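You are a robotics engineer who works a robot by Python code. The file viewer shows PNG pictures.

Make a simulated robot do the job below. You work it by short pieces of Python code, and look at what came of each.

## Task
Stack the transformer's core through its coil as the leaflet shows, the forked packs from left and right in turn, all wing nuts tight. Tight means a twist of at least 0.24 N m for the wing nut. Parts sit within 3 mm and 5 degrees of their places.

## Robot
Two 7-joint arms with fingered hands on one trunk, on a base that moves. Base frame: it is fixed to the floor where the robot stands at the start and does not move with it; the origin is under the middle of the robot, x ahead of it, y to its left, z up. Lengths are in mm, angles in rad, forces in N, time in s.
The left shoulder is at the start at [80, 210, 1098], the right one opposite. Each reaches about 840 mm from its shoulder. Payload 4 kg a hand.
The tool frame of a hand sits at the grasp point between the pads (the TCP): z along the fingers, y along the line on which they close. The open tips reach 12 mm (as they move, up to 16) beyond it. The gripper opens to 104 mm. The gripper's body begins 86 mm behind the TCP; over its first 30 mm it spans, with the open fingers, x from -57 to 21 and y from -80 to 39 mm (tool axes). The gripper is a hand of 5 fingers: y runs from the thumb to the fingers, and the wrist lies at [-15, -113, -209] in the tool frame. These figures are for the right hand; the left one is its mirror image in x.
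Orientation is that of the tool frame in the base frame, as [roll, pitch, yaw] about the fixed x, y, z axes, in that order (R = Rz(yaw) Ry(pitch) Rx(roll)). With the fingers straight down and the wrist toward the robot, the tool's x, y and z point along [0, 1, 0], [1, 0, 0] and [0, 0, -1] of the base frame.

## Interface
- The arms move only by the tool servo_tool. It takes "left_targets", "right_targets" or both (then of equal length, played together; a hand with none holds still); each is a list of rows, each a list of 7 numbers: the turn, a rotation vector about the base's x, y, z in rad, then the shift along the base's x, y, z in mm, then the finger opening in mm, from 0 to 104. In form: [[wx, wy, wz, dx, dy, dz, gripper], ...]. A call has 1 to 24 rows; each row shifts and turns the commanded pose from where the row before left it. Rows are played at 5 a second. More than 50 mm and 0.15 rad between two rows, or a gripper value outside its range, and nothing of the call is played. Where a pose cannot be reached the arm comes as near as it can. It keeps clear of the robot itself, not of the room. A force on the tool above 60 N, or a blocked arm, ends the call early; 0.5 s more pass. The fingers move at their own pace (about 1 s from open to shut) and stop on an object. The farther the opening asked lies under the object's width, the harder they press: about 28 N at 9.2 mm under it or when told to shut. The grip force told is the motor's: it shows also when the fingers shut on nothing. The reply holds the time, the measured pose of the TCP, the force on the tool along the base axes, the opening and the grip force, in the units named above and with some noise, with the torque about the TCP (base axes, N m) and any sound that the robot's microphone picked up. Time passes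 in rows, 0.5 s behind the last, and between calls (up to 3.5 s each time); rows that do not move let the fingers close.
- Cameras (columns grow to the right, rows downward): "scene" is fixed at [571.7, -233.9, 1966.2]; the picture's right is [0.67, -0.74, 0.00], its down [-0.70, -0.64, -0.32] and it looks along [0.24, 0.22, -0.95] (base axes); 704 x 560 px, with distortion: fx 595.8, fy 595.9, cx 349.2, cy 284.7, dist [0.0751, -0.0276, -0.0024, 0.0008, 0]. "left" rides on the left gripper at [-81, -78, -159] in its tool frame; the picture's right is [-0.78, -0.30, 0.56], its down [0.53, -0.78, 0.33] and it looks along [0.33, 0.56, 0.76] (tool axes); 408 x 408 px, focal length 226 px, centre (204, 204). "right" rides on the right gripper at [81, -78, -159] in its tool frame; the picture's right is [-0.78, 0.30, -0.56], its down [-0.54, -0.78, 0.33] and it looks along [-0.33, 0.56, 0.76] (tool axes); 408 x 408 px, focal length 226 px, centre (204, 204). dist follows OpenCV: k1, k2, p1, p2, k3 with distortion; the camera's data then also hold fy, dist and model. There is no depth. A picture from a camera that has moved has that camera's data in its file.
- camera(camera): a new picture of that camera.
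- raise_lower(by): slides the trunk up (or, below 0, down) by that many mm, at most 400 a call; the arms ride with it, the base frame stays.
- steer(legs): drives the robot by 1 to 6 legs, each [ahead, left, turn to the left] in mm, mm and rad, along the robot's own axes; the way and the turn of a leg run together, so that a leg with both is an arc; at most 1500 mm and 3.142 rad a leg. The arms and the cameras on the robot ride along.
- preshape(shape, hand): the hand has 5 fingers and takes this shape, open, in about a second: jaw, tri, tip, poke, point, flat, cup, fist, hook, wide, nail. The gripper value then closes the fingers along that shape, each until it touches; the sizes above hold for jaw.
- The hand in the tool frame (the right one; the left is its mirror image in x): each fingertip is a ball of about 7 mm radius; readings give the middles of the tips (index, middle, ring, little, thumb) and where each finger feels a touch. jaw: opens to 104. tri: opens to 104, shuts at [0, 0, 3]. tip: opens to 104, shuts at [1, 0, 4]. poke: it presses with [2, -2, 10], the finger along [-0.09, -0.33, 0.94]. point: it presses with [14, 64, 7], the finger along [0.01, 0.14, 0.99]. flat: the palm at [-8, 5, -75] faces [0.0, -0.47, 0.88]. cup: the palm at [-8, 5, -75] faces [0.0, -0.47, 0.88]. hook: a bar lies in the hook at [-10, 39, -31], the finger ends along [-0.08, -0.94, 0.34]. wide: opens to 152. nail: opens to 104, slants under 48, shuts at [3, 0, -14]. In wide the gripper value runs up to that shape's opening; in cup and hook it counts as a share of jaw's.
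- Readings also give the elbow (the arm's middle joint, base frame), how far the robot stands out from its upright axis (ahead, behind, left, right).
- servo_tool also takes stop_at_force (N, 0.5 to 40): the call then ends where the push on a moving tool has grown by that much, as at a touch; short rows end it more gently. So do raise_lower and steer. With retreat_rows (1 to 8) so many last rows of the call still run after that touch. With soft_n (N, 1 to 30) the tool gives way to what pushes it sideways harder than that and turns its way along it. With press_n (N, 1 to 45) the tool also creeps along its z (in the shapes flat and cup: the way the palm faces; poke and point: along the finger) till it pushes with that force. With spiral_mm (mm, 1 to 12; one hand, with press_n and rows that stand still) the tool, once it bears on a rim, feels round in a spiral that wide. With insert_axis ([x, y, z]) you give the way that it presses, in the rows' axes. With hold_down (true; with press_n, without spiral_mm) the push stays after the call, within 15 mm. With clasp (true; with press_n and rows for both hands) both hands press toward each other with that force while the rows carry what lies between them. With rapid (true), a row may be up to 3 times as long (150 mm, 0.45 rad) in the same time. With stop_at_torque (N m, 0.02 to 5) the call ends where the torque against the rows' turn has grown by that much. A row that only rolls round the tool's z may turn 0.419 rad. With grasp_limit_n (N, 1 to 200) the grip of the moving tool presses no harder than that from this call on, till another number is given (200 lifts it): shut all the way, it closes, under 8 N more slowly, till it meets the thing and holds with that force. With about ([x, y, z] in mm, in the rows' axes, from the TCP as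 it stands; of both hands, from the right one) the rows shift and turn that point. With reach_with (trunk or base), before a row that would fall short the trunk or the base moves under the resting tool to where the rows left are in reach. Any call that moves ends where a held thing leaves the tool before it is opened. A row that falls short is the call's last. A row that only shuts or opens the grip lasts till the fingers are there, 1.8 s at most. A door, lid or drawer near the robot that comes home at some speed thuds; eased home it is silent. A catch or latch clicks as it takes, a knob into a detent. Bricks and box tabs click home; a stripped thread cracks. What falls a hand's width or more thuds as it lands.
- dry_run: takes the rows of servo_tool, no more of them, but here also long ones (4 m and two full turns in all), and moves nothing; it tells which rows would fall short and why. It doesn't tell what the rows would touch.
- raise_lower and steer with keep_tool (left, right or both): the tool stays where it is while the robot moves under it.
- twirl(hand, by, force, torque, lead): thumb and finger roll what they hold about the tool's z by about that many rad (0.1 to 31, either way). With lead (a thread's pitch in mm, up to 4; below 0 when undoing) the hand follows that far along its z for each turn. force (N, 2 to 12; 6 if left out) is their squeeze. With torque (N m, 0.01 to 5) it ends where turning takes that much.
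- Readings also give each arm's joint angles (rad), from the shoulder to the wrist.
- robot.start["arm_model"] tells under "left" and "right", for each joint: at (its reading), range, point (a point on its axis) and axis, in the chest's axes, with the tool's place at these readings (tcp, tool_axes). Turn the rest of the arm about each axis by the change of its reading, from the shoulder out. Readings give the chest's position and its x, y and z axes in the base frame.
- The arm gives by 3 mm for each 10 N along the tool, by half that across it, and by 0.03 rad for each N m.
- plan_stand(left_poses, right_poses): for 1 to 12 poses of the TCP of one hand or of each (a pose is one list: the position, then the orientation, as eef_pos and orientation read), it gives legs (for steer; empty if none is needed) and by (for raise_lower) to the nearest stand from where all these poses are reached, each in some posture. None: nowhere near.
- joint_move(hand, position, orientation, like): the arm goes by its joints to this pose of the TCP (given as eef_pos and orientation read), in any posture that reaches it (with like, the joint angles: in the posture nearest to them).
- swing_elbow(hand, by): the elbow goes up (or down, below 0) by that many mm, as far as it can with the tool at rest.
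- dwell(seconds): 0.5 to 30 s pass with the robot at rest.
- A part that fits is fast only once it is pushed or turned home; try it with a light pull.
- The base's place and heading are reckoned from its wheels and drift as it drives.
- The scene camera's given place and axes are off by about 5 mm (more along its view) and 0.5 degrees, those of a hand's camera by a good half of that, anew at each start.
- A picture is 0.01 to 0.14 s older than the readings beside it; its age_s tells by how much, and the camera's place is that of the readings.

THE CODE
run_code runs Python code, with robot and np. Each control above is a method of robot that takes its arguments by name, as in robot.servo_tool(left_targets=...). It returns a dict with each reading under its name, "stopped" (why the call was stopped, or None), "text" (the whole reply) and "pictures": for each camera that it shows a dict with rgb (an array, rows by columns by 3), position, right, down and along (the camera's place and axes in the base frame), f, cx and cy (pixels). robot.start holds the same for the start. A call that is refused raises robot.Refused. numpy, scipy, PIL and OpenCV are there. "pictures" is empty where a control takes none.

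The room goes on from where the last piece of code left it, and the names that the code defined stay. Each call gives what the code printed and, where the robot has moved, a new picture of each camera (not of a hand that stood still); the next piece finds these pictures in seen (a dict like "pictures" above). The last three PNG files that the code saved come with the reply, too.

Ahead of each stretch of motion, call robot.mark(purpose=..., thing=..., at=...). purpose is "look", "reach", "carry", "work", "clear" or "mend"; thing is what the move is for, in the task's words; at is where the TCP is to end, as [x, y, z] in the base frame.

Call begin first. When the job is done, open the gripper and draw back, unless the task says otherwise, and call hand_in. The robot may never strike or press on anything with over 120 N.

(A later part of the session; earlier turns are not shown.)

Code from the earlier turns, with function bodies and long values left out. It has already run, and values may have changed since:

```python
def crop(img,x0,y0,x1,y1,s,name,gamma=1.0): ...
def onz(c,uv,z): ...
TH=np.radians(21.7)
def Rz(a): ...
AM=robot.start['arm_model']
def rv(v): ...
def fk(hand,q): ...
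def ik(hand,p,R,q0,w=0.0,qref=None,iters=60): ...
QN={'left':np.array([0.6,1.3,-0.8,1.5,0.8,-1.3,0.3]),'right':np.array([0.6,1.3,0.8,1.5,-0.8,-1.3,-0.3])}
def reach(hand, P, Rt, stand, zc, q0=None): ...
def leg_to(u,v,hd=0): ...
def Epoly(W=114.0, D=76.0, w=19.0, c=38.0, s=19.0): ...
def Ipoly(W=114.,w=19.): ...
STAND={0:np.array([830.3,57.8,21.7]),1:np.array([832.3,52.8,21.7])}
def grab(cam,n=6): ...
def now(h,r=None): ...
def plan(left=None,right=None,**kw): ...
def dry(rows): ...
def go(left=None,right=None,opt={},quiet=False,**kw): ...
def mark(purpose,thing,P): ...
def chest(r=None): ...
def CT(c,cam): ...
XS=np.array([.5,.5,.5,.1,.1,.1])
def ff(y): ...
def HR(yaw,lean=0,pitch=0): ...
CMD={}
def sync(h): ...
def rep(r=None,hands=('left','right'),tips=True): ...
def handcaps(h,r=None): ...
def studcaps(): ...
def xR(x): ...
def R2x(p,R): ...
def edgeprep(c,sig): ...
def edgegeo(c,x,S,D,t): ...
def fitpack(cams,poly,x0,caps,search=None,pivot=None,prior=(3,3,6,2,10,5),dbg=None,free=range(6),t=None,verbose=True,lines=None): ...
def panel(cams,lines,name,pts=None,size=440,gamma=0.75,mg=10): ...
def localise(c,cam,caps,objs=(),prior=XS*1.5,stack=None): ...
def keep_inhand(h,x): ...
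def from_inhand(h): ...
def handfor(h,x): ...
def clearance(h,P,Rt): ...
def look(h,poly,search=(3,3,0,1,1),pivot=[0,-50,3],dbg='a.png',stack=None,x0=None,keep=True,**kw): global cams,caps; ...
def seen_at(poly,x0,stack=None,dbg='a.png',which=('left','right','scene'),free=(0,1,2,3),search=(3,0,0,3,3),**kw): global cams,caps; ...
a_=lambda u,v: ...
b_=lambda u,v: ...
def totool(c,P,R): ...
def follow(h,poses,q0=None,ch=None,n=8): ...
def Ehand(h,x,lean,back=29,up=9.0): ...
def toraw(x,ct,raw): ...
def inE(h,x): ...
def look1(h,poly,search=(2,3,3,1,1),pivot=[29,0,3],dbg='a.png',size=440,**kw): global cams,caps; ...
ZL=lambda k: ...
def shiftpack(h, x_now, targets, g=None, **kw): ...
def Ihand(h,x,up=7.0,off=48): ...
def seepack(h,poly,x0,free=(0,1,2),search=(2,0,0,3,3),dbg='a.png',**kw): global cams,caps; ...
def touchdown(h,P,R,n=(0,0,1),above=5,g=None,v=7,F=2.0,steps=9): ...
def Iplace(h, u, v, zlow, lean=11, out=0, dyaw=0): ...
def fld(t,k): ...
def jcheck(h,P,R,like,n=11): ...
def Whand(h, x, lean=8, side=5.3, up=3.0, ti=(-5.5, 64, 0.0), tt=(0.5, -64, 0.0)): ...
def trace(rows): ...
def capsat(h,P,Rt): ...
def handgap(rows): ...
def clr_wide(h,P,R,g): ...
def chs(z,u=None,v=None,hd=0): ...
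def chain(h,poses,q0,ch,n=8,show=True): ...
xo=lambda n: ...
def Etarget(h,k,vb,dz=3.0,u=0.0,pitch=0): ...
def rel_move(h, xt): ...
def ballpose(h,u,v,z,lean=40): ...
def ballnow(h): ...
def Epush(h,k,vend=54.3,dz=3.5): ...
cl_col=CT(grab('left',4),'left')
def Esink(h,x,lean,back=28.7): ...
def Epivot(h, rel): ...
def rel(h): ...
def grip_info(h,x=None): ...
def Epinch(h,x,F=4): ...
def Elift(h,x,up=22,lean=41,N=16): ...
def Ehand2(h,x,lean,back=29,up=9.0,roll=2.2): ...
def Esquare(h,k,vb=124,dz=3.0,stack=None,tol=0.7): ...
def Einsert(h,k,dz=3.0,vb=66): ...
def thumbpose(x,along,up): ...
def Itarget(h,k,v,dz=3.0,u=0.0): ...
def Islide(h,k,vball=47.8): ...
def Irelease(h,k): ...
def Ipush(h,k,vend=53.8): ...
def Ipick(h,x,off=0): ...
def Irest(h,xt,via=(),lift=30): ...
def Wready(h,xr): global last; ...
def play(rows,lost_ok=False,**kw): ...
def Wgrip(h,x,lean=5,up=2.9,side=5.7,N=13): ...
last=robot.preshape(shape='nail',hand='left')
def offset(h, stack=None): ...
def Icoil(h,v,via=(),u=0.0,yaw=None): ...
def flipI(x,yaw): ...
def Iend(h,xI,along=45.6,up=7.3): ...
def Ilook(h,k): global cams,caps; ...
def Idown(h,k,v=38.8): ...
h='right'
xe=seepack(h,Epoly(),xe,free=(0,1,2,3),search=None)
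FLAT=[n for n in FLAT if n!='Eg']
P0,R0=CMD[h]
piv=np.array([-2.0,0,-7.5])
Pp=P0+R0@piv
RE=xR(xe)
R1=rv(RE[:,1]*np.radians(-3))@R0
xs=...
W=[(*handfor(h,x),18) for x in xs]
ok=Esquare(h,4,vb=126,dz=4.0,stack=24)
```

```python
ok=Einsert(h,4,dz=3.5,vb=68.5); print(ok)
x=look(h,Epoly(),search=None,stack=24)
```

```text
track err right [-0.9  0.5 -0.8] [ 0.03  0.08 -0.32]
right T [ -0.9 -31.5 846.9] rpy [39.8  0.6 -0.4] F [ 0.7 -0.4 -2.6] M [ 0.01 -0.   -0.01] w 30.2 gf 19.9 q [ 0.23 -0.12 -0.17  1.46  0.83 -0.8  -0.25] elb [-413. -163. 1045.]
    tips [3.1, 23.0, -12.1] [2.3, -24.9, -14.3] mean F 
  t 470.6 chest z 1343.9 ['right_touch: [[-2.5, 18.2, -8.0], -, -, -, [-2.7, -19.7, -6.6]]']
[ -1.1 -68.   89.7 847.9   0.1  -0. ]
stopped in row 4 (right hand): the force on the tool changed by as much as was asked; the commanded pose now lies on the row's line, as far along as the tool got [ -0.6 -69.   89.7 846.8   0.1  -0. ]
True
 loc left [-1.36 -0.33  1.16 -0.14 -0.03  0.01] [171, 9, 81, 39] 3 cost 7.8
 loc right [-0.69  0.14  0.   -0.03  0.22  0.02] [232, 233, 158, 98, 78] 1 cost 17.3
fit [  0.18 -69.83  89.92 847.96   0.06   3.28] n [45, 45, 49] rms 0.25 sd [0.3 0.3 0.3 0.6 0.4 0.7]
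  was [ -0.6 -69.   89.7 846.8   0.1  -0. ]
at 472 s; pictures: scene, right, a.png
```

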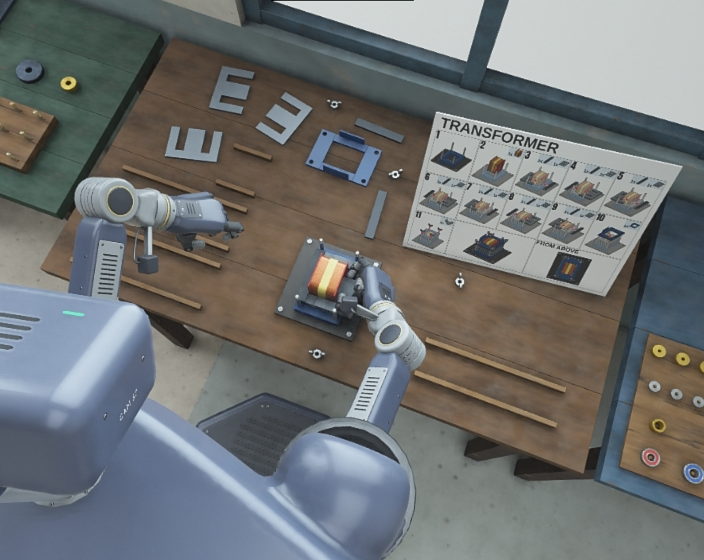

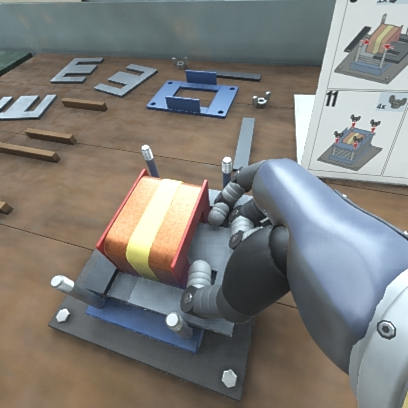

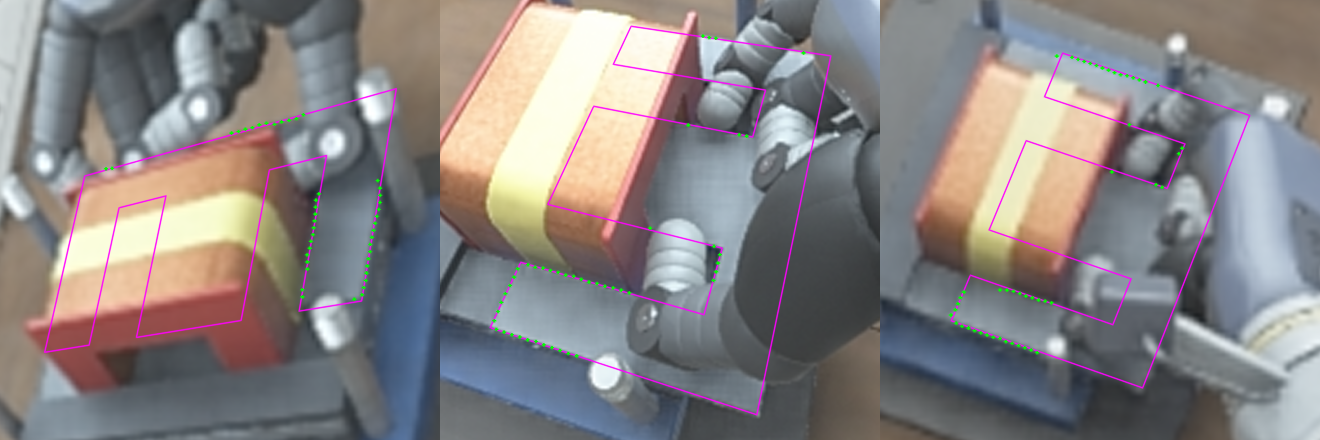

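```python
try:
    Epush(h,4,vend=54.6,dz=4.0)
except RuntimeError as e: print('ERR',e)
xE4=seen_at(Epoly(),np.array([0,-48,90,ZL(4),0,0.]),stack=24,free=(0,1,2))
xI4=seen_at(Ipoly(),np.array([0,38,90,ZL(4),0,0.]),stack=24,free=(0,1,2),dbg='b.png')
```

```text
ball [  1.2 -78.6 848.5]
  track err right [-1.  -1.2  0.6] [-0.06  0.17  0.09]
right T [ -0.5 -47.1 838. ] rpy [39.9  0.2  0.1] F [-1.7 -3.3  0.7] M [ 0.05  0.01 -0.02] w 41.2 gf 0.1 q [ 0.25 -0.11 -0.13  1.41  0.89 -0.82 -0.35] elb [-405. -160. 1046.]
    tips [1.8, 26.8, -14.1] [1.2, -27.3, -15.3] mean F 
  t 476.9 chest z 1345.2 ['right_touch: [[4.5, 24.8, -5.8], -, -, -, [8.4, -21.6, -9.1]]']
ball [ -0.7 -55.4 850.2]
 loc left [-1.22 -0.18  0.35 -0.12  0.07  0.02] [173, 9, 78, 37] 3 cost 7.4
 loc right [-0.34  0.71  0.43  0.02  0.12 -0.05] [233, 232, 131, 86, 98, 4] 1 cost 16.0
fit [  0.2  -47.39  89.96 845.13   0.     0.  ] n [82, 100, 115] rms 0.24 sd [0.1 0.1 0.1]
 loc left [-1.21 -0.18  0.36 -0.12  0.07  0.02] [172, 9, 78, 37] 3 cost 7.6
 loc right [-0.34  0.7   0.42  0.02  0.12 -0.05] [233, 233, 131, 85, 98, 4] 1 cost 15.9
fit [  0.02  37.97  89.98 845.13   0.     0.  ] n [91, 13, 20] rms 0.23 sd [0.2 0.1 0.2]
at 477 s; pictures: scene, right, a.png, b.png
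```

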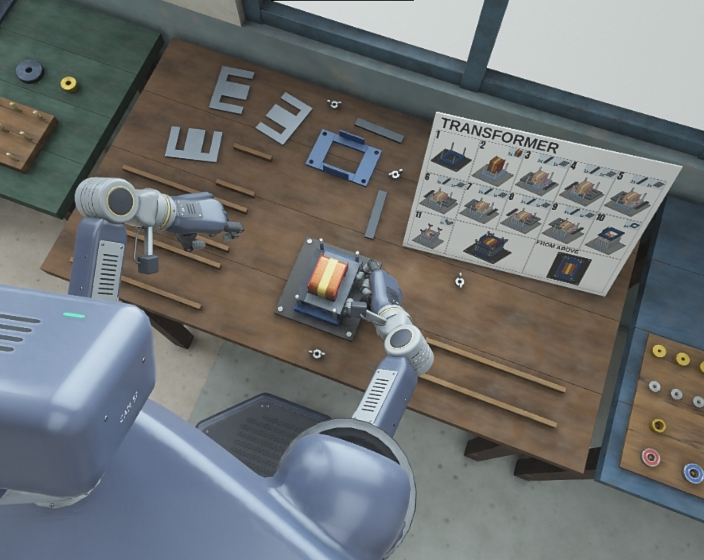

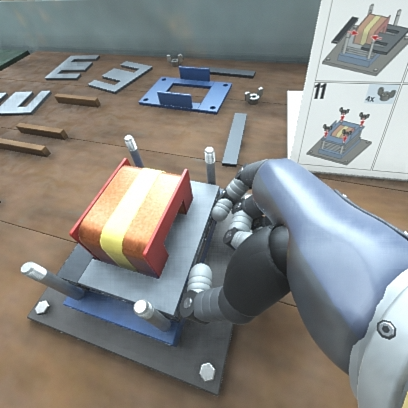

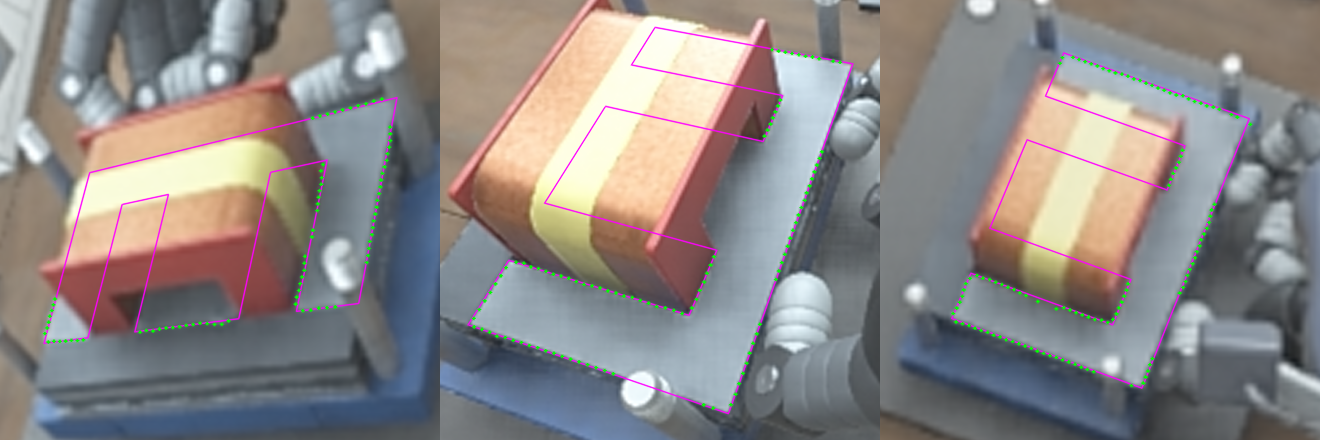

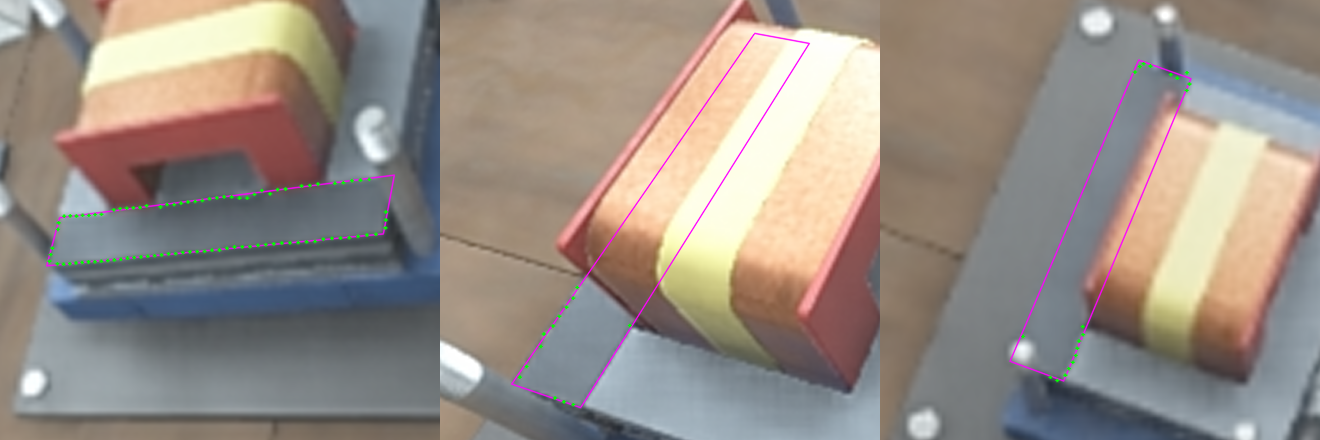

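```python
STK=24
print(last['text'])
print(chest(), STAND, TH)
crop(cl_col['rgb'],0,0,408,408,2.2,'a.png',gamma=0.7)
S=grab('scene'); crop(S['rgb'],100,300,500,560,3,'b.png',gamma=0.7)
```

```text
clock: 476.9
left_eef_pos: [725.5, 232.3, 950.3]
left_orientation: [3.141, 0.004, 1.041]
left_ft_force: [-0.4, 0.0, 0.3]
left_moment: [0.03, -0.01, 0.02]
left_gripper_width: 31.1
left_gripper_force: 0.0
left_shape: nail
left_fingertips: [[-2.1, 21.8, -14.0], [9.4, -4.0, -46.8], [25.3, -7.2, -56.0], [37.2, -9.2, -61.7], [-1.4, -23.8, -14.8]]
left_joint angles: [0.178, 0.031, 0.021, 1.869, 0.572, -1.578, -1.012]
left_elbow: [403.1, 150.0, 1041.2]
right_eef_pos: [851.6, 11.5, 838.0]
right_orientation: [-3.137, -0.697, 1.948]
right_ft_force: [-0.4, -3.7, 0.7]
right_moment: [0.04, 0.03, -0.02]
right_gripper_width: 41.2
right_gripper_force: 0.1
right_shape: nail
right_fingertips: [[1.8, 26.8, -14.1], [-8.7, -4.0, -46.9], [-25.2, -7.1, -55.9], [-36.1, -7.9, -62.2], [1.2, -27.3, -15.3]]
right_touch: [[4.5, 24.8, -5.8], -, -, -, [8.4, -21.6, -9.1]]
right_joint angles: [0.25, -0.106, -0.131, 1.41, 0.894, -0.819, -0.351]
right_elbow: [517.2, -242.8, 1045.9]
right joints allow a turn about the tool's z of: [3.316, -2.443]
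trunk travel left (down, up): [-717.0, 123.0]
robot x, y, heading: [415.4, -68.8, 0.383]
stands out: [504.0, 270.0, 315.0, 295.0]
chest position: [416.7, -69.3, 1345.2]
chest axes: [[0.9275, 0.3739, -0.0014], [-0.3739, 0.9275, 0.0005], [0.0015, 0.0001, 1.0]]
(array([-434.54282077,   38.2913123 , 1345.2       ]), array([[ 1.00001493, -0.00525411,  0.00143104],
       [ 0.00525411,  1.00001493, -0.00046057],
       [-0.0014    ,  0.0005    ,  1.        ]])) {0: array([833.35361126,  57.85308612,  21.86541185]), 1: array([834.70486246,  55.46226451,  21.65464804])} 0.3787364476827695
at 477 s; pictures: a.png, b.png
```

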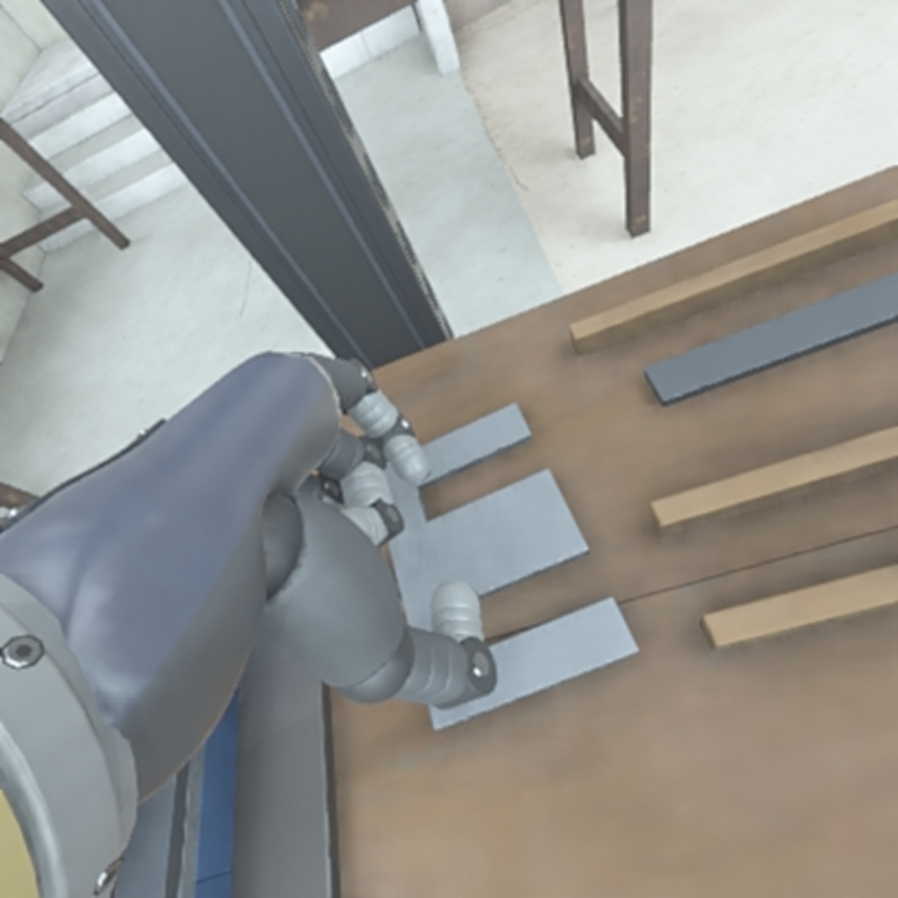

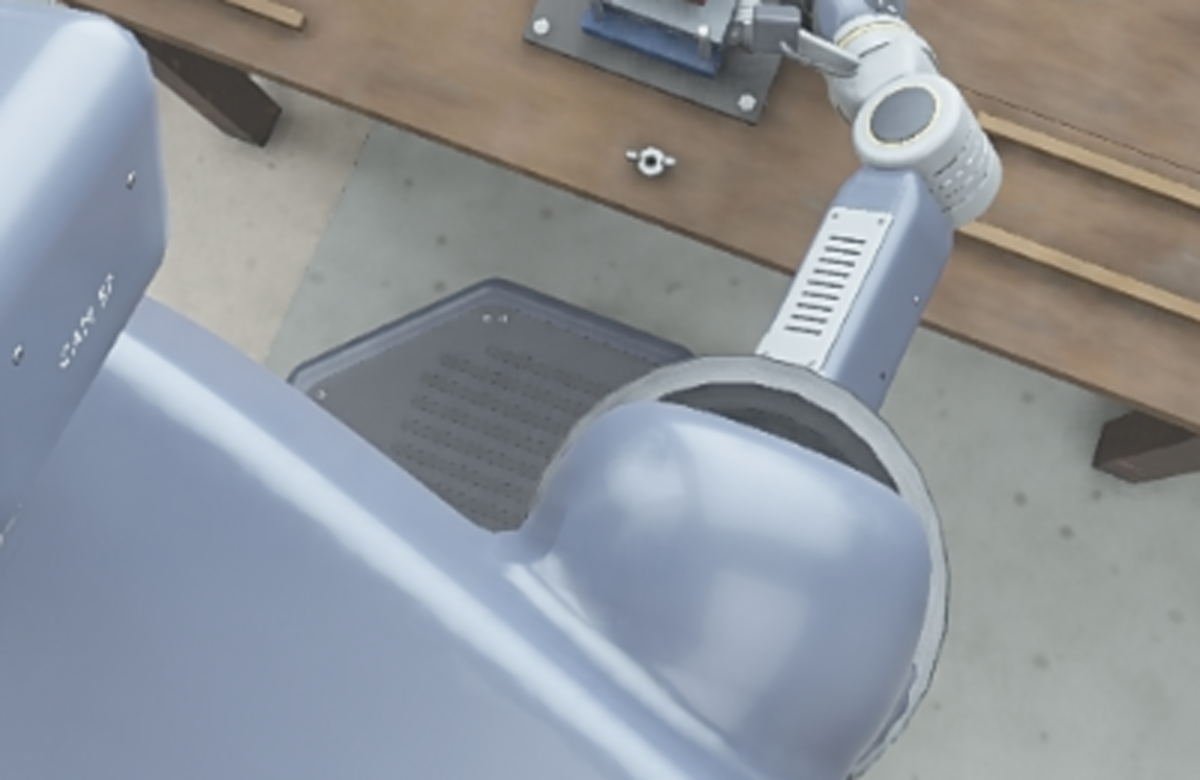

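```python
print({k:(np.round(v,2) if k!='rgb' else 0) for k,v in cl_col.items()})
c=cl_col if abs(cl_col['position'][0])<400 else CT(cl_col,'left')
print(c['position'])
for nm,pp in dict(L=[(42,2),(200,205),(315,345)],M=[(290,2),(370,180),(440,338)],Rr=[(312,30),(455,335)]).items():
    for p in pp:
        o=c['position']; d=onz(c,np.array(p)/2.2,500)-o
        print(nm,'bearing',np.degrees(np.arctan2(d[1],d[0])).round(1), 'v at u=-500,-550,-600',[round(o[1]+d[1]/d[0]*(u-o[0])) for u in(-450,-500,-550,-600)])
S=CT(grab('scene'),'scene')
for z in (150,200,250,300): print(z,[onz(S,np.array([100+x/3,300+y/3]),z).round(0) for x,y in((495,280),(290,380),(690,355))])
for z in (0,): print('legs',[onz(S,np.array([100+x/3,300+y/3]),z).round(0) for x,y in((265,145),(280,108),(1095,465),(1130,482))])
```

```text
{'position': array([ 27.31, 193.64, 994.6 ]), 'right': array([ 0.19,  0.93, -0.32]), 'down': array([ 0.82, -0.33, -0.47]), 'along': array([-0.54, -0.18, -0.82]), 'f': np.float64(226.0), 'cx': np.float64(204.0), 'cy': np.float64(204.0), 'age_s': np.float64(0.05), 'rgb': 0}
[ 27.3092231  193.63967276 994.59778825]
L bearing -155.9 v at u=-500,-550,-600 [-20, -42, -64, -87]
L bearing -155.2 v at u=-500,-550,-600 [-27, -50, -73, -96]
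L bearing -154.9 v at u=-500,-550,-600 [-30, -54, -77, -101]
M bearing -172.5 v at u=-500,-550,-600 [131, 124, 117, 111]
M bearing -171.8 v at u=-500,-550,-600 [125, 118, 111, 104]
M bearing -170.7 v at u=-500,-550,-600 [115, 107, 99, 91]
Rr bearing -173.1 v at u=-500,-550,-600 [136, 130, 124, 118]
Rr bearing -173.0 v at u=-500,-550,-600 [135, 129, 123, 117]
150 [array([-188.,  155.,  150.]), array([-348.,  305.,  150.]), array([-188.,  -55.,  150.])]
200 [array([-192.,  146.,  200.]), array([-348.,  292.,  200.]), array([-192.,  -58.,  200.])]
250 [array([-196.,  137.,  250.]), array([-348.,  279.,  250.]), array([-196.,  -62.,  250.])]
300 [array([-201.,  128.,  300.]), array([-348.,  265.,  300.]), array([-200.,  -65.,  300.])]
legs [array([-127.,  481.,    0.]), array([-83., 484.,   0.]), array([-128., -484.,    0.]), array([-131., -523.,    0.])]
at 477 s; pictures: none, as the robot has not moved
```

```python
Lh,Rh='left','right'
K={}
K['I4 L']=(Lh,*Ihand(Lh,flipI(xo('I4'),-90),off=0))
K['Iend L']=(Lh,np.array([-40,-38,845.]),HR(-90,8)); K['IendHi L']=(Lh,np.array([-44,-10,905.]),HR(-90,0))
K['Ec L']=(Lh,*Ehand2(Lh,xo('Ec'),35,29.5,10,1.3))
K['ins L']=(Lh,np.array([0,32,855.]),HR(0,-42))
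K['I3 R']=(Rh,*Ihand(Rh,xo('I3'),off=0))
K['Iend R']=(Rh,np.array([-40,38,850.]),HR(90,-8)); K['IendHi R']=(Rh,np.array([-44,10,905.]),HR(90,0))
K['Eb R']=(Rh,*Ehand2(Rh,xo('Eb'),35,29.5,10,1.3))
K['ins R']=(Rh,np.array([0,-32,860.]),HR(0,42))
K['Ea L']=(Lh,*Ehand2(Lh,xo('Ea'),35,29.5,10,1.3))
K['nut1 L']=(Lh,np.array([410,148,800.]),HR(-20)); K['nut2 R']=(Rh,np.array([292,-41,800.]),HR(20)); K['nut4 R']=(Rh,np.array([-130,-28,800.]),HR(40)); 
K['I7 L']=(Lh,np.array([415,-200,810.]),HR(-60,0,0))
def table(stands):
    for st,zc in stands:
        out=[]
        for k,(h,P,R) in K.items():
            ok,mg,q,el,ep=reach(h,P,R,st,zc); out.append(f"{k}:{mg:.2f}/{q[3]:.2f}" if ok else f"{k}:X{ep:.0f}")
        print(st,zc,' '.join(out))
c,C=chest(); print(AM['left']['range'])
table([((u,v,0),z) for u in(-300,-250) for v in(40,110) for z in(1180,1250)])
```

```text
[[-1.8675, 1.8675], [-1.15192, 2.16421], [-2.56563, 2.56563], [0.03491, 2.56563], [-2.86234, 2.86234], [-2.00713, 2.00713], [-3.00197, 3.00197]]
(-300, 40, 0) 1180 I4 L:0.91/1.17 Iend L:0.47/2.10 IendHi L:0.39/2.18 Ec L:0.56/1.63 ins L:0.29/2.28 I3 R:0.65/0.69 Iend R:0.32/2.24 IendHi R:0.27/2.29 Eb R:0.57/0.61 ins R:0.02/2.33 Ea L:0.58/0.61 nut1 L:0.64/0.67 nut2 R:0.81/1.33 nut4 R:X41 I7 L:X72
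(-300, 40, 0) 1250 I4 L:0.96/0.99 Iend L:0.62/1.95 IendHi L:0.49/2.08 Ec L:0.73/1.43 ins L:0.47/2.06 I3 R:0.40/0.43 Iend R:0.48/2.09 IendHi R:0.22/2.19 Eb R:0.21/0.24 ins R:X45 Ea L:0.21/0.25 nut1 L:0.38/0.42 nut2 R:1.02/1.17 nut4 R:0.04/2.17 I7 L:X91
(-300, 110, 0) 1180 I4 L:0.97/1.00 Iend L:0.66/1.91 IendHi L:0.56/2.01 Ec L:0.41/1.61 ins L:0.28/2.17 I3 R:0.81/0.85 Iend R:0.21/2.32 IendHi R:0.18/2.34 Eb R:0.85/0.88 ins R:0.04/2.28 Ea L:0.80/0.83 nut1 L:0.55/0.58 nut2 R:0.74/1.37 nut4 R:0.00/2.44 I7 L:X102
(-300, 110, 0) 1250 I4 L:0.78/0.81 Iend L:0.79/1.78 IendHi L:0.65/1.92 Ec L:0.57/1.42 ins L:0.57/1.97 I3 R:0.60/0.63 Iend R:0.41/2.15 IendHi R:0.07/2.23 Eb R:0.60/0.64 ins R:0.01/2.07 Ea L:0.54/0.57 nut1 L:0.25/0.29 nut2 R:0.94/1.21 nut4 R:X124 I7 L:X122
(-250, 40, 0) 1180 I4 L:0.90/1.38 Iend L:0.37/2.20 IendHi L:0.26/2.31 Ec L:0.63/1.79 ins L:0.22/2.35 I3 R:0.96/1.00 Iend R:0.20/2.36 IendHi R:0.12/2.44 Eb R:0.85/0.89 ins R:X51 Ea L:0.88/0.92 nut1 L:0.97/1.01 nut2 R:0.75/1.54 nut4 R:X130 I7 L:X41
(-250, 40, 0) 1250 I4 L:1.01/1.22 Iend L:0.44/2.04 IendHi L:0.37/2.19 Ec L:0.80/1.59 ins L:0.31/2.11 I3 R:0.77/0.81 Iend R:0.38/2.19 IendHi R:0.25/2.32 Eb R:0.61/0.64 ins R:X91 Ea L:0.64/0.67 nut1 L:0.79/0.82 nut2 R:0.96/1.38 nut4 R:X15 I7 L:X59
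(-250, 110, 0) 1180 I4 L:0.97/1.23 Iend L:0.57/2.00 IendHi L:0.45/2.12 Ec L:0.43/1.78 ins L:0.14/2.23 I3 R:0.96/1.13 Iend R:0.11/2.45 IendHi R:0.06/2.50 Eb R:0.84/1.12 ins R:X10 Ea L:1.01/1.10 nut1 L:0.91/0.94 nut2 R:0.68/1.58 nut4 R:0.00/2.43 I7 L:X71
(-250, 110, 0) 1250 I4 L:1.02/1.06 Iend L:0.71/1.86 IendHi L:0.54/2.02 Ec L:0.62/1.58 ins L:0.00/2.02 I3 R:0.92/0.95 Iend R:0.31/2.26 IendHi R:0.18/2.36 Eb R:0.87/0.91 ins R:X23 Ea L:0.85/0.89 nut1 L:0.71/0.75 nut2 R:0.89/1.42 nut4 R:0.00/2.19 I7 L:X90
at 477 s; pictures: none, as the robot has not moved
```

```python
print(QN)
SEED={'ins R':[0.25,-0.11,-0.13,1.41,0.89,-0.82,-0.35],'ins L':[0.02,-0.08,-0.23,1.38,0.7,-0.59,0],'Iend R':[-0.01,0.16,-0.39,1.64,0.53,-1.4,-1.16]}
SEED['IendHi R']=SEED['Iend R']
def table(stands,keys=None):
    for st,zc in stands:
        out=[]
        for k,(h,P,R) in K.items():
            if keys and k not in keys: continue
            ok,mg,q,el,ep=reach(h,P,R,st,zc,q0=SEED.get(k)); out.append(f"{k}:{mg:.2f}/{q[3]:.2f}" if ok else f"{k}:X{ep:.0f}")
        print(st,zc,' '.join(out))
table([((u,v,hd),z) for u,v,hd in((-435,38,0),(-380,60,0),(-340,60,0),(-340,120,0),(-360,60,15),(-330,20,15),(-360,120,10)) for z in(1130,1230)])
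```

```text
{'left': array([ 0.6,  1.3, -0.8,  1.5,  0.8, -1.3,  0.3]), 'right': array([ 0.6,  1.3,  0.8,  1.5, -0.8, -1.3, -0.3])}
(-435, 38, 0) 1130 I4 L:0.28/0.32 Iend L:0.79/1.77 IendHi L:0.74/1.76 Ec L:0.56/1.15 ins L:0.51/2.05 I3 R:X48 Iend R:0.43/1.88 IendHi R:0.58/1.84 Eb R:X48 ins R:0.48/2.09 Ea L:X42 nut1 L:X54 nut2 R:0.57/0.60 nut4 R:0.23/2.34 I7 L:X153
(-435, 38, 0) 1230 I4 L:X11 Iend L:0.90/1.63 IendHi L:0.79/1.69 Ec L:0.75/0.89 ins L:0.74/1.83 I3 R:X73 Iend R:0.48/1.74 IendHi R:0.38/1.77 Eb R:X81 ins R:0.70/1.87 Ea L:X68 nut1 L:X78 nut2 R:0.22/0.26 nut4 R:0.10/2.08 I7 L:X177
(-380, 60, 0) 1130 I4 L:0.73/0.76 Iend L:0.66/1.90 IendHi L:0.65/1.92 Ec L:0.46/1.42 ins L:0.37/2.20 I3 R:X4 Iend R:0.28/2.10 IendHi R:0.50/2.07 Eb R:0.07/0.10 ins R:0.31/2.26 Ea L:X3 nut1 L:X15 nut2 R:0.81/1.02 nut4 R:0.07/2.49 I7 L:X123
(-380, 60, 0) 1230 I4 L:0.44/0.48 Iend L:0.81/1.75 IendHi L:0.73/1.84 Ec L:0.68/1.18 ins L:0.62/1.95 I3 R:X27 Iend R:0.41/1.94 IendHi R:0.19/1.98 Eb R:X31 ins R:0.56/2.01 Ea L:X27 nut1 L:X37 nut2 R:0.77/0.80 nut4 R:X12 I7 L:X147
(-340, 60, 0) 1130 I4 L:0.86/1.01 Iend L:0.55/2.02 IendHi L:0.52/2.05 Ec L:0.42/1.58 ins L:0.26/2.30 I3 R:0.50/0.54 Iend R:0.16/2.23 IendHi R:0.36/2.21 Eb R:0.54/0.57 ins R:0.20/2.37 Ea L:0.50/0.53 nut1 L:0.35/0.39 nut2 R:0.73/1.23 nut4 R:X7 I7 L:X96
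(-340, 60, 0) 1230 I4 L:0.75/0.78 Iend L:0.71/1.86 IendHi L:0.61/1.96 Ec L:0.64/1.35 ins L:0.53/2.04 I3 R:0.06/0.09 Iend R:0.43/2.06 IendHi R:0.10/2.12 Eb R:0.00/0.03 ins R:0.47/2.10 Ea L:X4 nut1 L:X8 nut2 R:1.00/1.04 nut4 R:0.22/2.24 I7 L:X120
(-340, 120, 0) 1130 I4 L:0.81/0.85 Iend L:0.71/1.85 IendHi L:0.67/1.90 Ec L:0.34/1.56 ins L:0.37/2.19 I3 R:0.65/0.68 Iend R:0.09/2.28 IendHi R:0.34/2.23 Eb R:0.77/0.81 ins R:0.26/2.31 Ea L:0.69/0.73 nut1 L:0.21/0.25 nut2 R:0.68/1.26 nut4 R:X19 I7 L:X122
(-340, 120, 0) 1230 I4 L:0.55/0.59 Iend L:0.86/1.71 IendHi L:0.75/1.82 Ec L:0.54/1.32 ins L:0.62/1.95 I3 R:0.33/0.37 Iend R:0.31/2.10 IendHi R:0.30/2.14 Eb R:0.43/0.47 ins R:0.51/2.05 Ea L:0.31/0.34 nut1 L:X15 nut2 R:0.94/1.06 nut4 R:X59 I7 L:X146
(-360, 60, 15) 1130 I4 L:0.37/0.41 Iend L:0.81/1.76 IendHi L:0.77/1.77 Ec L:0.48/1.25 ins L:0.49/2.07 I3 R:0.83/0.86 Iend R:0.04/2.37 IendHi R:0.22/2.34 Eb R:0.87/0.90 ins R:0.14/2.43 Ea L:X21 nut1 L:X42 nut2 R:0.65/1.41 nut4 R:X32 I7 L:X153
(-360, 60, 15) 1230 I4 L:X7 Iend L:0.90/1.62 IendHi L:0.82/1.69 Ec L:0.69/1.00 ins L:0.72/1.85 I3 R:0.57/0.61 Iend R:0.39/2.18 IendHi R:0.03/2.24 Eb R:0.56/0.59 ins R:0.42/2.14 Ea L:X46 nut1 L:X66 nut2 R:0.92/1.22 nut4 R:X161 I7 L:X178
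(-330, 20, 15) 1130 I4 L:0.75/0.78 Iend L:0.62/1.94 IendHi L:0.62/1.95 Ec L:0.49/1.39 ins L:0.36/2.21 I3 R:0.92/0.96 Iend R:0.14/2.40 IendHi R:0.15/2.41 Eb R:0.88/0.91 ins R:0.05/2.52 Ea L:X13 nut1 L:X17 nut2 R:0.64/1.52 nut4 R:X79 I7 L:X117
(-330, 20, 15) 1230 I4 L:0.47/0.51 Iend L:0.78/1.79 IendHi L:0.70/1.87 Ec L:0.72/1.15 ins L:0.61/1.96 I3 R:0.69/0.73 Iend R:0.36/2.20 IendHi R:0.17/2.30 Eb R:0.57/0.61 ins R:0.36/2.20 Ea L:X37 nut1 L:X40 nut2 R:0.92/1.33 nut4 R:X59 I7 L:X141
(-360, 120, 10) 1130 I4 L:0.30/0.34 Iend L:0.85/1.67 IendHi L:0.78/1.70 Ec L:0.40/1.31 ins L:0.53/2.03 I3 R:0.79/0.83 Iend R:0.23/2.34 IendHi R:0.28/2.28 Eb R:0.92/0.95 ins R:0.25/2.32 Ea L:0.13/0.16 nut1 L:X35 nut2 R:0.63/1.33 nut4 R:X13 I7 L:X165
(-360, 120, 10) 1230 I4 L:X10 Iend L:0.96/1.53 IendHi L:0.85/1.62 Ec L:0.59/1.07 ins L:0.76/1.81 I3 R:0.53/0.57 Iend R:0.31/2.15 IendHi R:0.38/2.19 Eb R:0.63/0.66 ins R:0.51/2.06 Ea L:X23 nut1 L:X59 nut2 R:0.90/1.15 nut4 R:X71 I7 L:X190
at 477 s; pictures: none, as the robot has not moved
```

```python
st=(-325,108,0); zc=1205
table([(st,zc)])
chn=chs(zc,st[0],st[1])
qR=last['right_joint angles']
for P,y in(((-10,-215,940),52),((20,-215,930),60),((30,-230,930),65),((0,-240,925),55)):
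    print(P,y); P=np.array(P,float)
    q=chain('right',[now('right'),(P-[110,70,0],HR(y))],qR,chest())
    for z in (1300,1250,zc):
        c,C=chs(z,st[0],st[1]); q=ik('right',C.T@(P-c),C.T@HR(y),q)[0]
    print('   ->',q.round(2),(C@fk('right',q)[2][3]+c).round(0))
print(leg_to(-325,108,0))
```

```text
(-325, 108, 0) 1205 I4 L:0.78/0.81 Iend L:0.74/1.82 IendHi L:0.64/1.92 Ec L:0.49/1.46 ins L:0.50/2.07 I3 R:0.55/0.59 Iend R:0.27/2.20 IendHi R:0.34/2.22 Eb R:0.61/0.65 ins R:0.40/2.17 Ea L:0.54/0.57 nut1 L:0.15/0.18 nut2 R:0.86/1.20 nut4 R:0.15/2.35 I7 L:X123
(-10, -215, 940) 52
   [ -1. -47. 838.] [ 0.24 -0.12 -0.14  1.44  0.87 -0.81 -0.33] err 0 mg 1.03 elb [-407. -165. 1046.]
   [-120. -285.  940.] [ 0.51  0.04  0.38  1.85  0.67 -1.95 -1.56] err 0 mg 0.06 elb [-354. -166. 1041.]
   -> [ 1.65  0.53 -0.93  2.06  1.26 -1.99 -0.89] [-269. -246.  936.]
(20, -215, 930) 60
   [ -1. -47. 838.] [ 0.24 -0.12 -0.14  1.44  0.87 -0.81 -0.33] err 0 mg 1.03 elb [-407. -165. 1046.]
   [ -90. -285.  930.] [ 0.55  0.14  0.27  1.71  0.63 -1.96 -1.64] err 0 mg 0.05 elb [-328. -184. 1041.]
   -> [ 1.44  0.55 -0.82  1.93  1.23 -2.   -1.01] [-237. -253.  938.]
(30, -230, 930) 65
   [ -1. -47. 838.] [ 0.24 -0.12 -0.14  1.44  0.87 -0.81 -0.33] err 0 mg 1.03 elb [-407. -165. 1046.]
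   [ -80. -300.  930.] [ 0.6   0.23  0.22  1.61  0.61 -2.   -1.72] err 0 mg 0.0 elb [-308. -200. 1044.]
   -> [ 1.4   0.63 -0.81  1.82  1.28 -2.01 -1.09] [-228. -272.  949.]
(0, -240, 925) 55
   [ -1. -47. 838.] [ 0.24 -0.12 -0.14  1.44  0.87 -0.81 -0.33] err 0 mg 1.03 elb [-407. -165. 1046.]
   [-110. -310.  925.] [ 0.58  0.13  0.35  1.71  0.62 -1.96 -1.68] err 0 mg 0.04 elb [-331. -181. 1041.]
   -> [ 1.59  0.54 -0.86  1.94  1.23 -2.   -1.04] [-260. -249.  936.]
[110.7671985305911, 68.4407979962481, -0.004263552317230523]
at 477 s; pictures: none, as the robot has not moved
```

```python
def ride(h,P,R,q,zs,st):
    for z in zs:
        c,C=chs(z,st[0],st[1]); q,ep,er,pts=ik(h,C.T@(np.array(P)-c),C.T@R,q)
    print(h,'   ->',q.round(2),round(ep),(C@pts[3]+c).round(0)); return q
Pr=np.array([0,-195,895.]); Rr_=HR(10,30)
q=chain('right',[now('right'),(Pr-[110,70,0],Rr_)],qR,chest()); qr=ride('right',Pr,Rr_,q,(1344,1300,1250,zc),st)
chain('right',[(Pr,Rr_),ballpose('right',0,70,855),ballpose('right',0,54,855)],qr,chn)
qL=last['left_joint angles']; Pl=now('left')[0]+[110,70,0]; ql=ride('left',Pl,now('left')[1],qL,(1344,1300,1250,zc),st)
chain('left',[(Pl,now('left')[1]),(K['I4 L'][1]+[0,30,80],K['I4 L'][2]),K['I4 L'][1:],(np.array([0,-12,900.]),HR(-90)),K['IendHi L'][1:],K['Iend L'][1:]],ql,chn)
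```

```text
[ -1. -47. 838.] [ 0.24 -0.12 -0.14  1.44  0.87 -0.81 -0.33] err 0 mg 1.03 elb [-407. -165. 1046.]
   [-110. -265.  895.] [ 0.55 -0.03  0.43  1.63  0.82 -1.7  -0.9 ] err 0 mg 0.31 elb [-372. -154. 1042.]
right    -> [ 1.28  0.14 -0.32  1.97  0.96 -2.01 -0.48] 0 [-241. -131.  901.]
   [   0. -195.  895.] [ 1.28  0.14 -0.32  1.97  0.96 -2.01 -0.48] err 0 mg 0.0 elb [-241. -131.  901.]
   [  0. -63. 843.] [ 1.21 -0.42 -0.38  2.1   0.77 -1.66 -0.53] err 0 mg 0.03 elb [-298.   21.  936.]
   [  0. -47. 843.] [ 1.19 -0.47 -0.4   2.12  0.74 -1.62 -0.53] err 0 mg 0.35 elb [-306.   33.  943.]
left    -> [ 0.36  0.37 -0.15  2.08  0.72 -2.01 -0.66] 0 [-160.  349.  917.]
   [ 74. 275. 950.] [ 0.36  0.37 -0.15  2.08  0.72 -2.01 -0.66] err 0 mg 0.0 elb [-160.  349.  917.]
   [192.  -4. 874.] [-0.23  0.84 -0.4   1.05  0.81 -1.41 -0.88] err 0 mg 0.08 elb [-36. 273. 989.]
   [192. -34. 794.] [-0.33  0.82 -0.41  0.8   0.82 -1.18 -0.99] err 0 mg 0.62 elb [-45. 256. 984.]
   [  0. -12. 900.] [-0.28  0.46 -0.52  1.78  0.65 -1.62 -0.54] err 0 mg 0.38 elb [-129.  292.  926.]
   [-44. -10. 905.] [-0.31  0.38 -0.56  1.92  0.59 -1.65 -0.46] err 0 mg 0.35 elb [-151.  296.  918.]
   [-40. -38. 845.] [-0.35  0.25 -0.64  1.82  0.38 -1.38 -0.54] err 0 mg 0.39 elb [-183.  305.  909.]
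at 477 s; pictures: none, as the robot has not moved
```

```python
zc=1275; chn=chs(zc,st[0],st[1])
for Pr,Rr_ in ((np.array([0,-185,885.]),HR(0,38)),(np.array([10,-185,885.]),HR(-5,35,0))):
    q=chain('right',[now('right'),(Pr-[110,70,-70],Rr_)],qR,chest())
    chain('right',[(Pr,Rr_),ballpose('right',0,70,855),ballpose('right',0,54,855)],q,chn)
Pl=now('left')[0]+[110,70,-70]
chain('left',[(Pl,now('left')[1]),(K['I4 L'][1]+[0,30,80],K['I4 L'][2]),K['I4 L'][1:],(np.array([0,-12,900.]),HR(-90)),K['IendHi L'][1:],K['Iend L'][1:],(np.array([50,200,930.]),HR(0)),(K['Ec L'][1]+[0,0,50],K['Ec L'][2]),K['Ec L'][1:],(np.array([40,220,865.]),HR(50,-40)),K['ins L'][1:]],qL,chn)
```

```text
[ -1. -47. 838.] [ 0.24 -0.12 -0.14  1.44  0.87 -0.81 -0.33] err 0 mg 1.03 elb [-407. -165. 1046.]
   [-110. -255.  955.] [ 0.56 -0.07  0.46  1.8   0.94 -1.77 -0.61] err 0 mg 0.24 elb [-380. -148. 1044.]
   [   0. -185.  885.] [ 0.56 -0.07  0.46  1.8   0.94 -1.77 -0.61] err 0 mg 0.24 elb [-270.  -78.  973.]
   [  0. -63. 843.] [ 0.45 -0.41  0.14  1.88  0.97 -1.29 -0.53] err 0 mg 0.3 elb [-365.  -44. 1005.]
   [  0. -47. 843.] [ 0.44 -0.44  0.09  1.9   0.95 -1.23 -0.51] err 0 mg 0.67 elb [-373.  -43. 1009.]
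   [ -1. -47. 838.] [ 0.24 -0.12 -0.14  1.44  0.87 -0.81 -0.33] err 0 mg 1.03 elb [-407. -165. 1046.]
   [-100. -255.  955.] [ 0.54 -0.13  0.43  1.87  0.91 -1.64 -0.54] err 0 mg 0.37 elb [-396. -140. 1046.]
   [  10. -185.  885.] [ 0.54 -0.13  0.43  1.87  0.91 -1.64 -0.54] err 0 mg 0.37 elb [-286.  -70.  976.]
   [  0. -63. 843.] [ 0.44 -0.41  0.15  1.88  0.97 -1.28 -0.53] err 0 mg 0.41 elb [-365.  -45. 1005.]
   [  0. -47. 843.] [ 0.43 -0.44  0.1   1.9   0.95 -1.23 -0.5 ] err 0 mg 0.67 elb [-374.  -44. 1009.]
   [ 74. 275. 880.] [ 0.19  0.03  0.03  1.87  0.59 -1.59 -1.03] err 0 mg 0.41 elb [-254.  311.  973.]
   [192.  -4. 874.] [-0.32  0.76 -0.26  0.91  0.73 -1.29 -1.04] err 0 mg 0.45 elb [ -59.  260. 1041.]
   [192. -34. 794.] [-0.42  0.81 -0.24  0.55  0.79 -1.02 -1.19] err 0 mg 0.51 elb [ -55.  236. 1052.]
   [  0. -12. 900.] [-0.39  0.3  -0.36  1.68  0.56 -1.47 -0.73] err 0 mg 0.54 elb [-177.  294.  981.]
   [-44. -10. 905.] [-0.43  0.2  -0.4   1.81  0.49 -1.48 -0.65] err 0 mg 0.53 elb [-204.  305.  976.]
   [-40. -38. 845.] [-0.49  0.13 -0.46  1.67  0.34 -1.18 -0.69] err 0 mg 0.57 elb [-221.  312.  974.]
   [ 50. 200. 930.] [-0.22 -0.1  -0.27  2.17 -0.3  -1.48  0.41] err 0 mg 0.39 elb [-290.  329.  977.]
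   [203. 399. 848.] [-0.02  0.23 -0.16  1.4  -0.77 -1.43  2.25] err 0 mg 0.43 elb [-193.  316.  977.]
   [203. 399. 798.] [-0.03  0.23 -0.17  1.24 -0.8  -1.32  2.37] err 0 mg 0.59 elb [-195.  316.  977.]
   [ 40. 220. 865.] [-0.25 -0.56 -0.25  2.01 -0.85 -0.79  1.93] err 0 mg 0.56 elb [-414.  360. 1031.]
   [  0.  32. 855.] [-0.83 -0.33  0.03  1.85 -0.1  -0.58  1.11] err 0 mg 0.56 elb [-323.  399.  997.]
at 477 s; pictures: none, as the robot has not moved
```

```python
h='right'; Pr=np.array([-100,-255,955.]); P0,R0=CMD[h]
mark('clear','forked pack',Pr)
go(right=[(P0+[0,-25,8],R0,40),(P0+[-25,-100,60],HR(-2,38),40),(Pr,HR(-5,35),40)],vmax=36,rnd=25,opt=dict(lost_ok=True))
mark('reach','straight pack',[74,275,880])
last=robot.steer(legs=[leg_to(-325,108,0)]); print(last['stopped'],last['robot x, y, heading'])
last=robot.raise_lower(by=-(last['chest position'][2]-1275)); rep()
print(chest())
```

```text
track err right [ 1.3  1.9 -0.8] [-0.07 -0.26  0.42]
right T [ -98.7 -253.1  954.2] rpy [35.  -0.3 -4.6] F [-0.2 -0.5  0.3] M [ 0.01 -0.02  0.01] w 40.8 gf 0.1 q [ 0.58 -0.1   0.39  1.83  0.9  -1.64 -0.56] elb [-394. -137. 1045.]
    tips [1.2, 27.7, -14.0] [1.2, -27.3, -15.3] mean F 
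  t 479.4 chest z 1345.2 []
None [492.2, 33.0, 0.386]
left T [ 74.5 271.2 881.8] rpy [ -0.1   0.  -52.2] F [-0.4  0.3 -0.2] M [-0.02 -0.    0.  ] w 31.1 gf 0.1 q [ 0.17  0.03  0.03  1.87  0.57 -1.58 -1.01] elb [-256.  314.  971.]
    tips [-2.1, 21.8, -14.0] [-1.4, -23.8, -14.8] mean F 
right T [  12.1 -186.3  883.7] rpy [35.  -0.  -4.7] F [-0.2  0.2 -0.3] M [-0.01 -0.01  0.02] w 40.8 gf 0.1 q [ 0.58 -0.1   0.39  1.83  0.9  -1.64 -0.56] elb [-283.  -67.  977.]
    tips [1.2, 27.7, -14.0] [1.2, -27.3, -15.3] mean F 
  t 482.7 chest z 1276.4 []
(array([-323.28097954,  106.33675804, 1276.4       ]), array([[ 0.99998216, -0.00354562,  0.0014119 ],
       [ 0.00354562,  0.99998216, -0.00023779],
       [-0.0014    ,  0.0003    ,  1.        ]]))
at 483 s; pictures: scene, right, left
```

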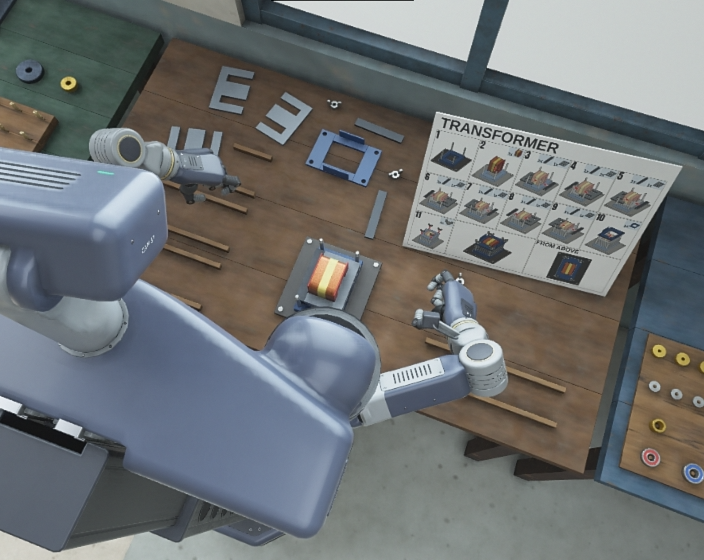

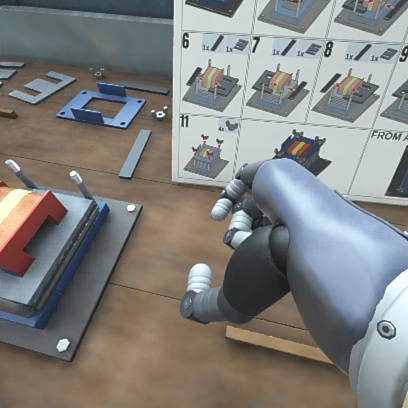

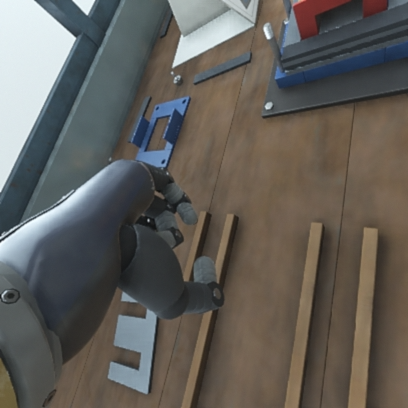

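```python
print(XS)
STAND[2]=STAND[1].copy(); cur=2
def restand(stack,iters=3,hands=('left','right')):
    caps=handcaps('left')+handcaps('right')+studcaps(); g={h:grab(h,6) for h in hands}
    for it in range(iters):
        caps=handcaps('left')+handcaps('right')+studcaps(); A=[];b=[]
        for h in hands:
            c0=CT(g[h],h); c1=localise(g[h],h,caps,FLAT,stack=stack,prior=XS*3)
            A0=np.c_[c0['right'],c0['down'],c0['along']]; A1=np.c_[c1['right'],c1['down'],c1['along']]
            for P in ([0,0,850],[250,50,801],[150,300,801]) if h=='left' else ([0,0,850],[250,50,801]):
                P=np.array(P,float); d=c1['position']+A1@A0.T@(P-c0['position'])-P
                A+=[[1,0,-P[1]],[0,1,P[0]]]; b+=[d[0],d[1]]
        s=np.linalg.lstsq(np.array(A),np.array(b),rcond=None)[0]; print('shift',s[:2].round(2),'deg',np.degrees(s[2]).round(3),'res',(np.array(A)@s-b).round(1))
        th=STAND[cur][2]-np.degrees(s[2]); STAND[cur]=np.r_[STAND[cur][:2]-(Rz(np.radians(th))@[s[0],s[1],0])[:2],th]
    print(STAND[cur])
restand(24)
```

```text
[0.5 0.5 0.5 0.1 0.1 0.1]
 loc left [-2.63  0.38  1.36 -0.31  0.06  0.07] [130, 96, 58, 4] 1 cost 9.0
 loc right [0.04 0.29 0.58 0.11 0.23 0.1 ] [64, 233, 100, 104, 8] 2 cost 9.3
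shift [-1.95 -0.24] deg 0.125 res [ 0.6  0.4  0.6  0.9  0.3  0.8 -0.8 -1.  -0.6 -1. ]
 loc left [-0.47  0.15  1.25 -0.26  0.   -0.02] [124, 96, 58, 4] 1 cost 7.5
 loc right [ 1.4   0.74  0.57  0.1   0.21 -0.03] [64, 233, 100, 104, 8] 2 cost 9.8
shift [-0.03 -0.19] deg 0.023 res [ 0.5  0.5  0.5  1.   0.3  0.9 -0.7 -1.3 -0.6 -1.1]
 loc left [-0.37  0.24  1.24 -0.25 -0.   -0.03] [124, 96, 58, 4] 1 cost 7.5
 loc right [ 1.36  0.93  0.56  0.1   0.21 -0.05] [64, 233, 100, 104, 8] 2 cost 10.0
shift [ 0.01 -0.05] deg 0.008 res [ 0.5  0.6  0.5  1.   0.3  0.9 -0.7 -1.3 -0.6 -1.1]
[836.36054037  56.62853072  21.49862041]
at 483 s; pictures: none, as the robot has not moved
```

```python
sync('left'); sync('right'); h='left'
xi=flipI(xo('I4'),-90); print(xi)
P,R=Ihand(h,xi,off=0); mark('reach','straight pack',P)
rows=plan(left=[(np.array([165,110,885.]),HR(-72),29),(P+[0,6,50],R,28),(P+[0,0,20],R,28)],vmax=34,rnd=30); dry(rows)
play(rows)
x=seepack(h,Ipoly(),xi,search=(2,0,0,3,3),free=(0,1,2,3)); print(inE(h,x))
```

```text
[189.09159316 -34.11196883 -85.58820456 801.21637389   0.           0.        ]
13 rows; dry: every row is in reach
left fingertips at the last pose, as now bent (base frame): [[1035.0, 74.0, 828.0], [1033.0, 102.0, 861.0], [1046.0, 112.0, 870.0], [1056.0, 119.0, 876.0], [1014.0, 115.0, 829.0]]
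  track err left [-1.  -0.9 -0.5] [-0.05  0.23  0.16]
left T [190.6 -35.3 813.2] rpy [ -0.2  -0.  -85.4] F [ 0.2 -0.3  0.3] M [-0.01  0.01 -0.01] w 29.2 gf 0.1 q [-0.42  0.82 -0.22  0.59  0.76 -1.07 -1.16] elb [ -62.  237. 1054.]
    tips [-2.1, 21.8, -14.0] [-1.5, -21.8, -15.2] mean F 
  t 486.4 chest z 1275.9 []
fit [189.71 -34.95 -85.51 801.17   0.     0.  ] n [49] rms 0.12 sd [0.3 0.6 0.3 1.4]
  diff [ 0.6 -0.8  0.1 -0.   0.   0. ]
[[22.2, -1.2, 26.0], [-21.4, -0.7, 27.2]]
at 486 s; pictures: scene, left, a.png
```

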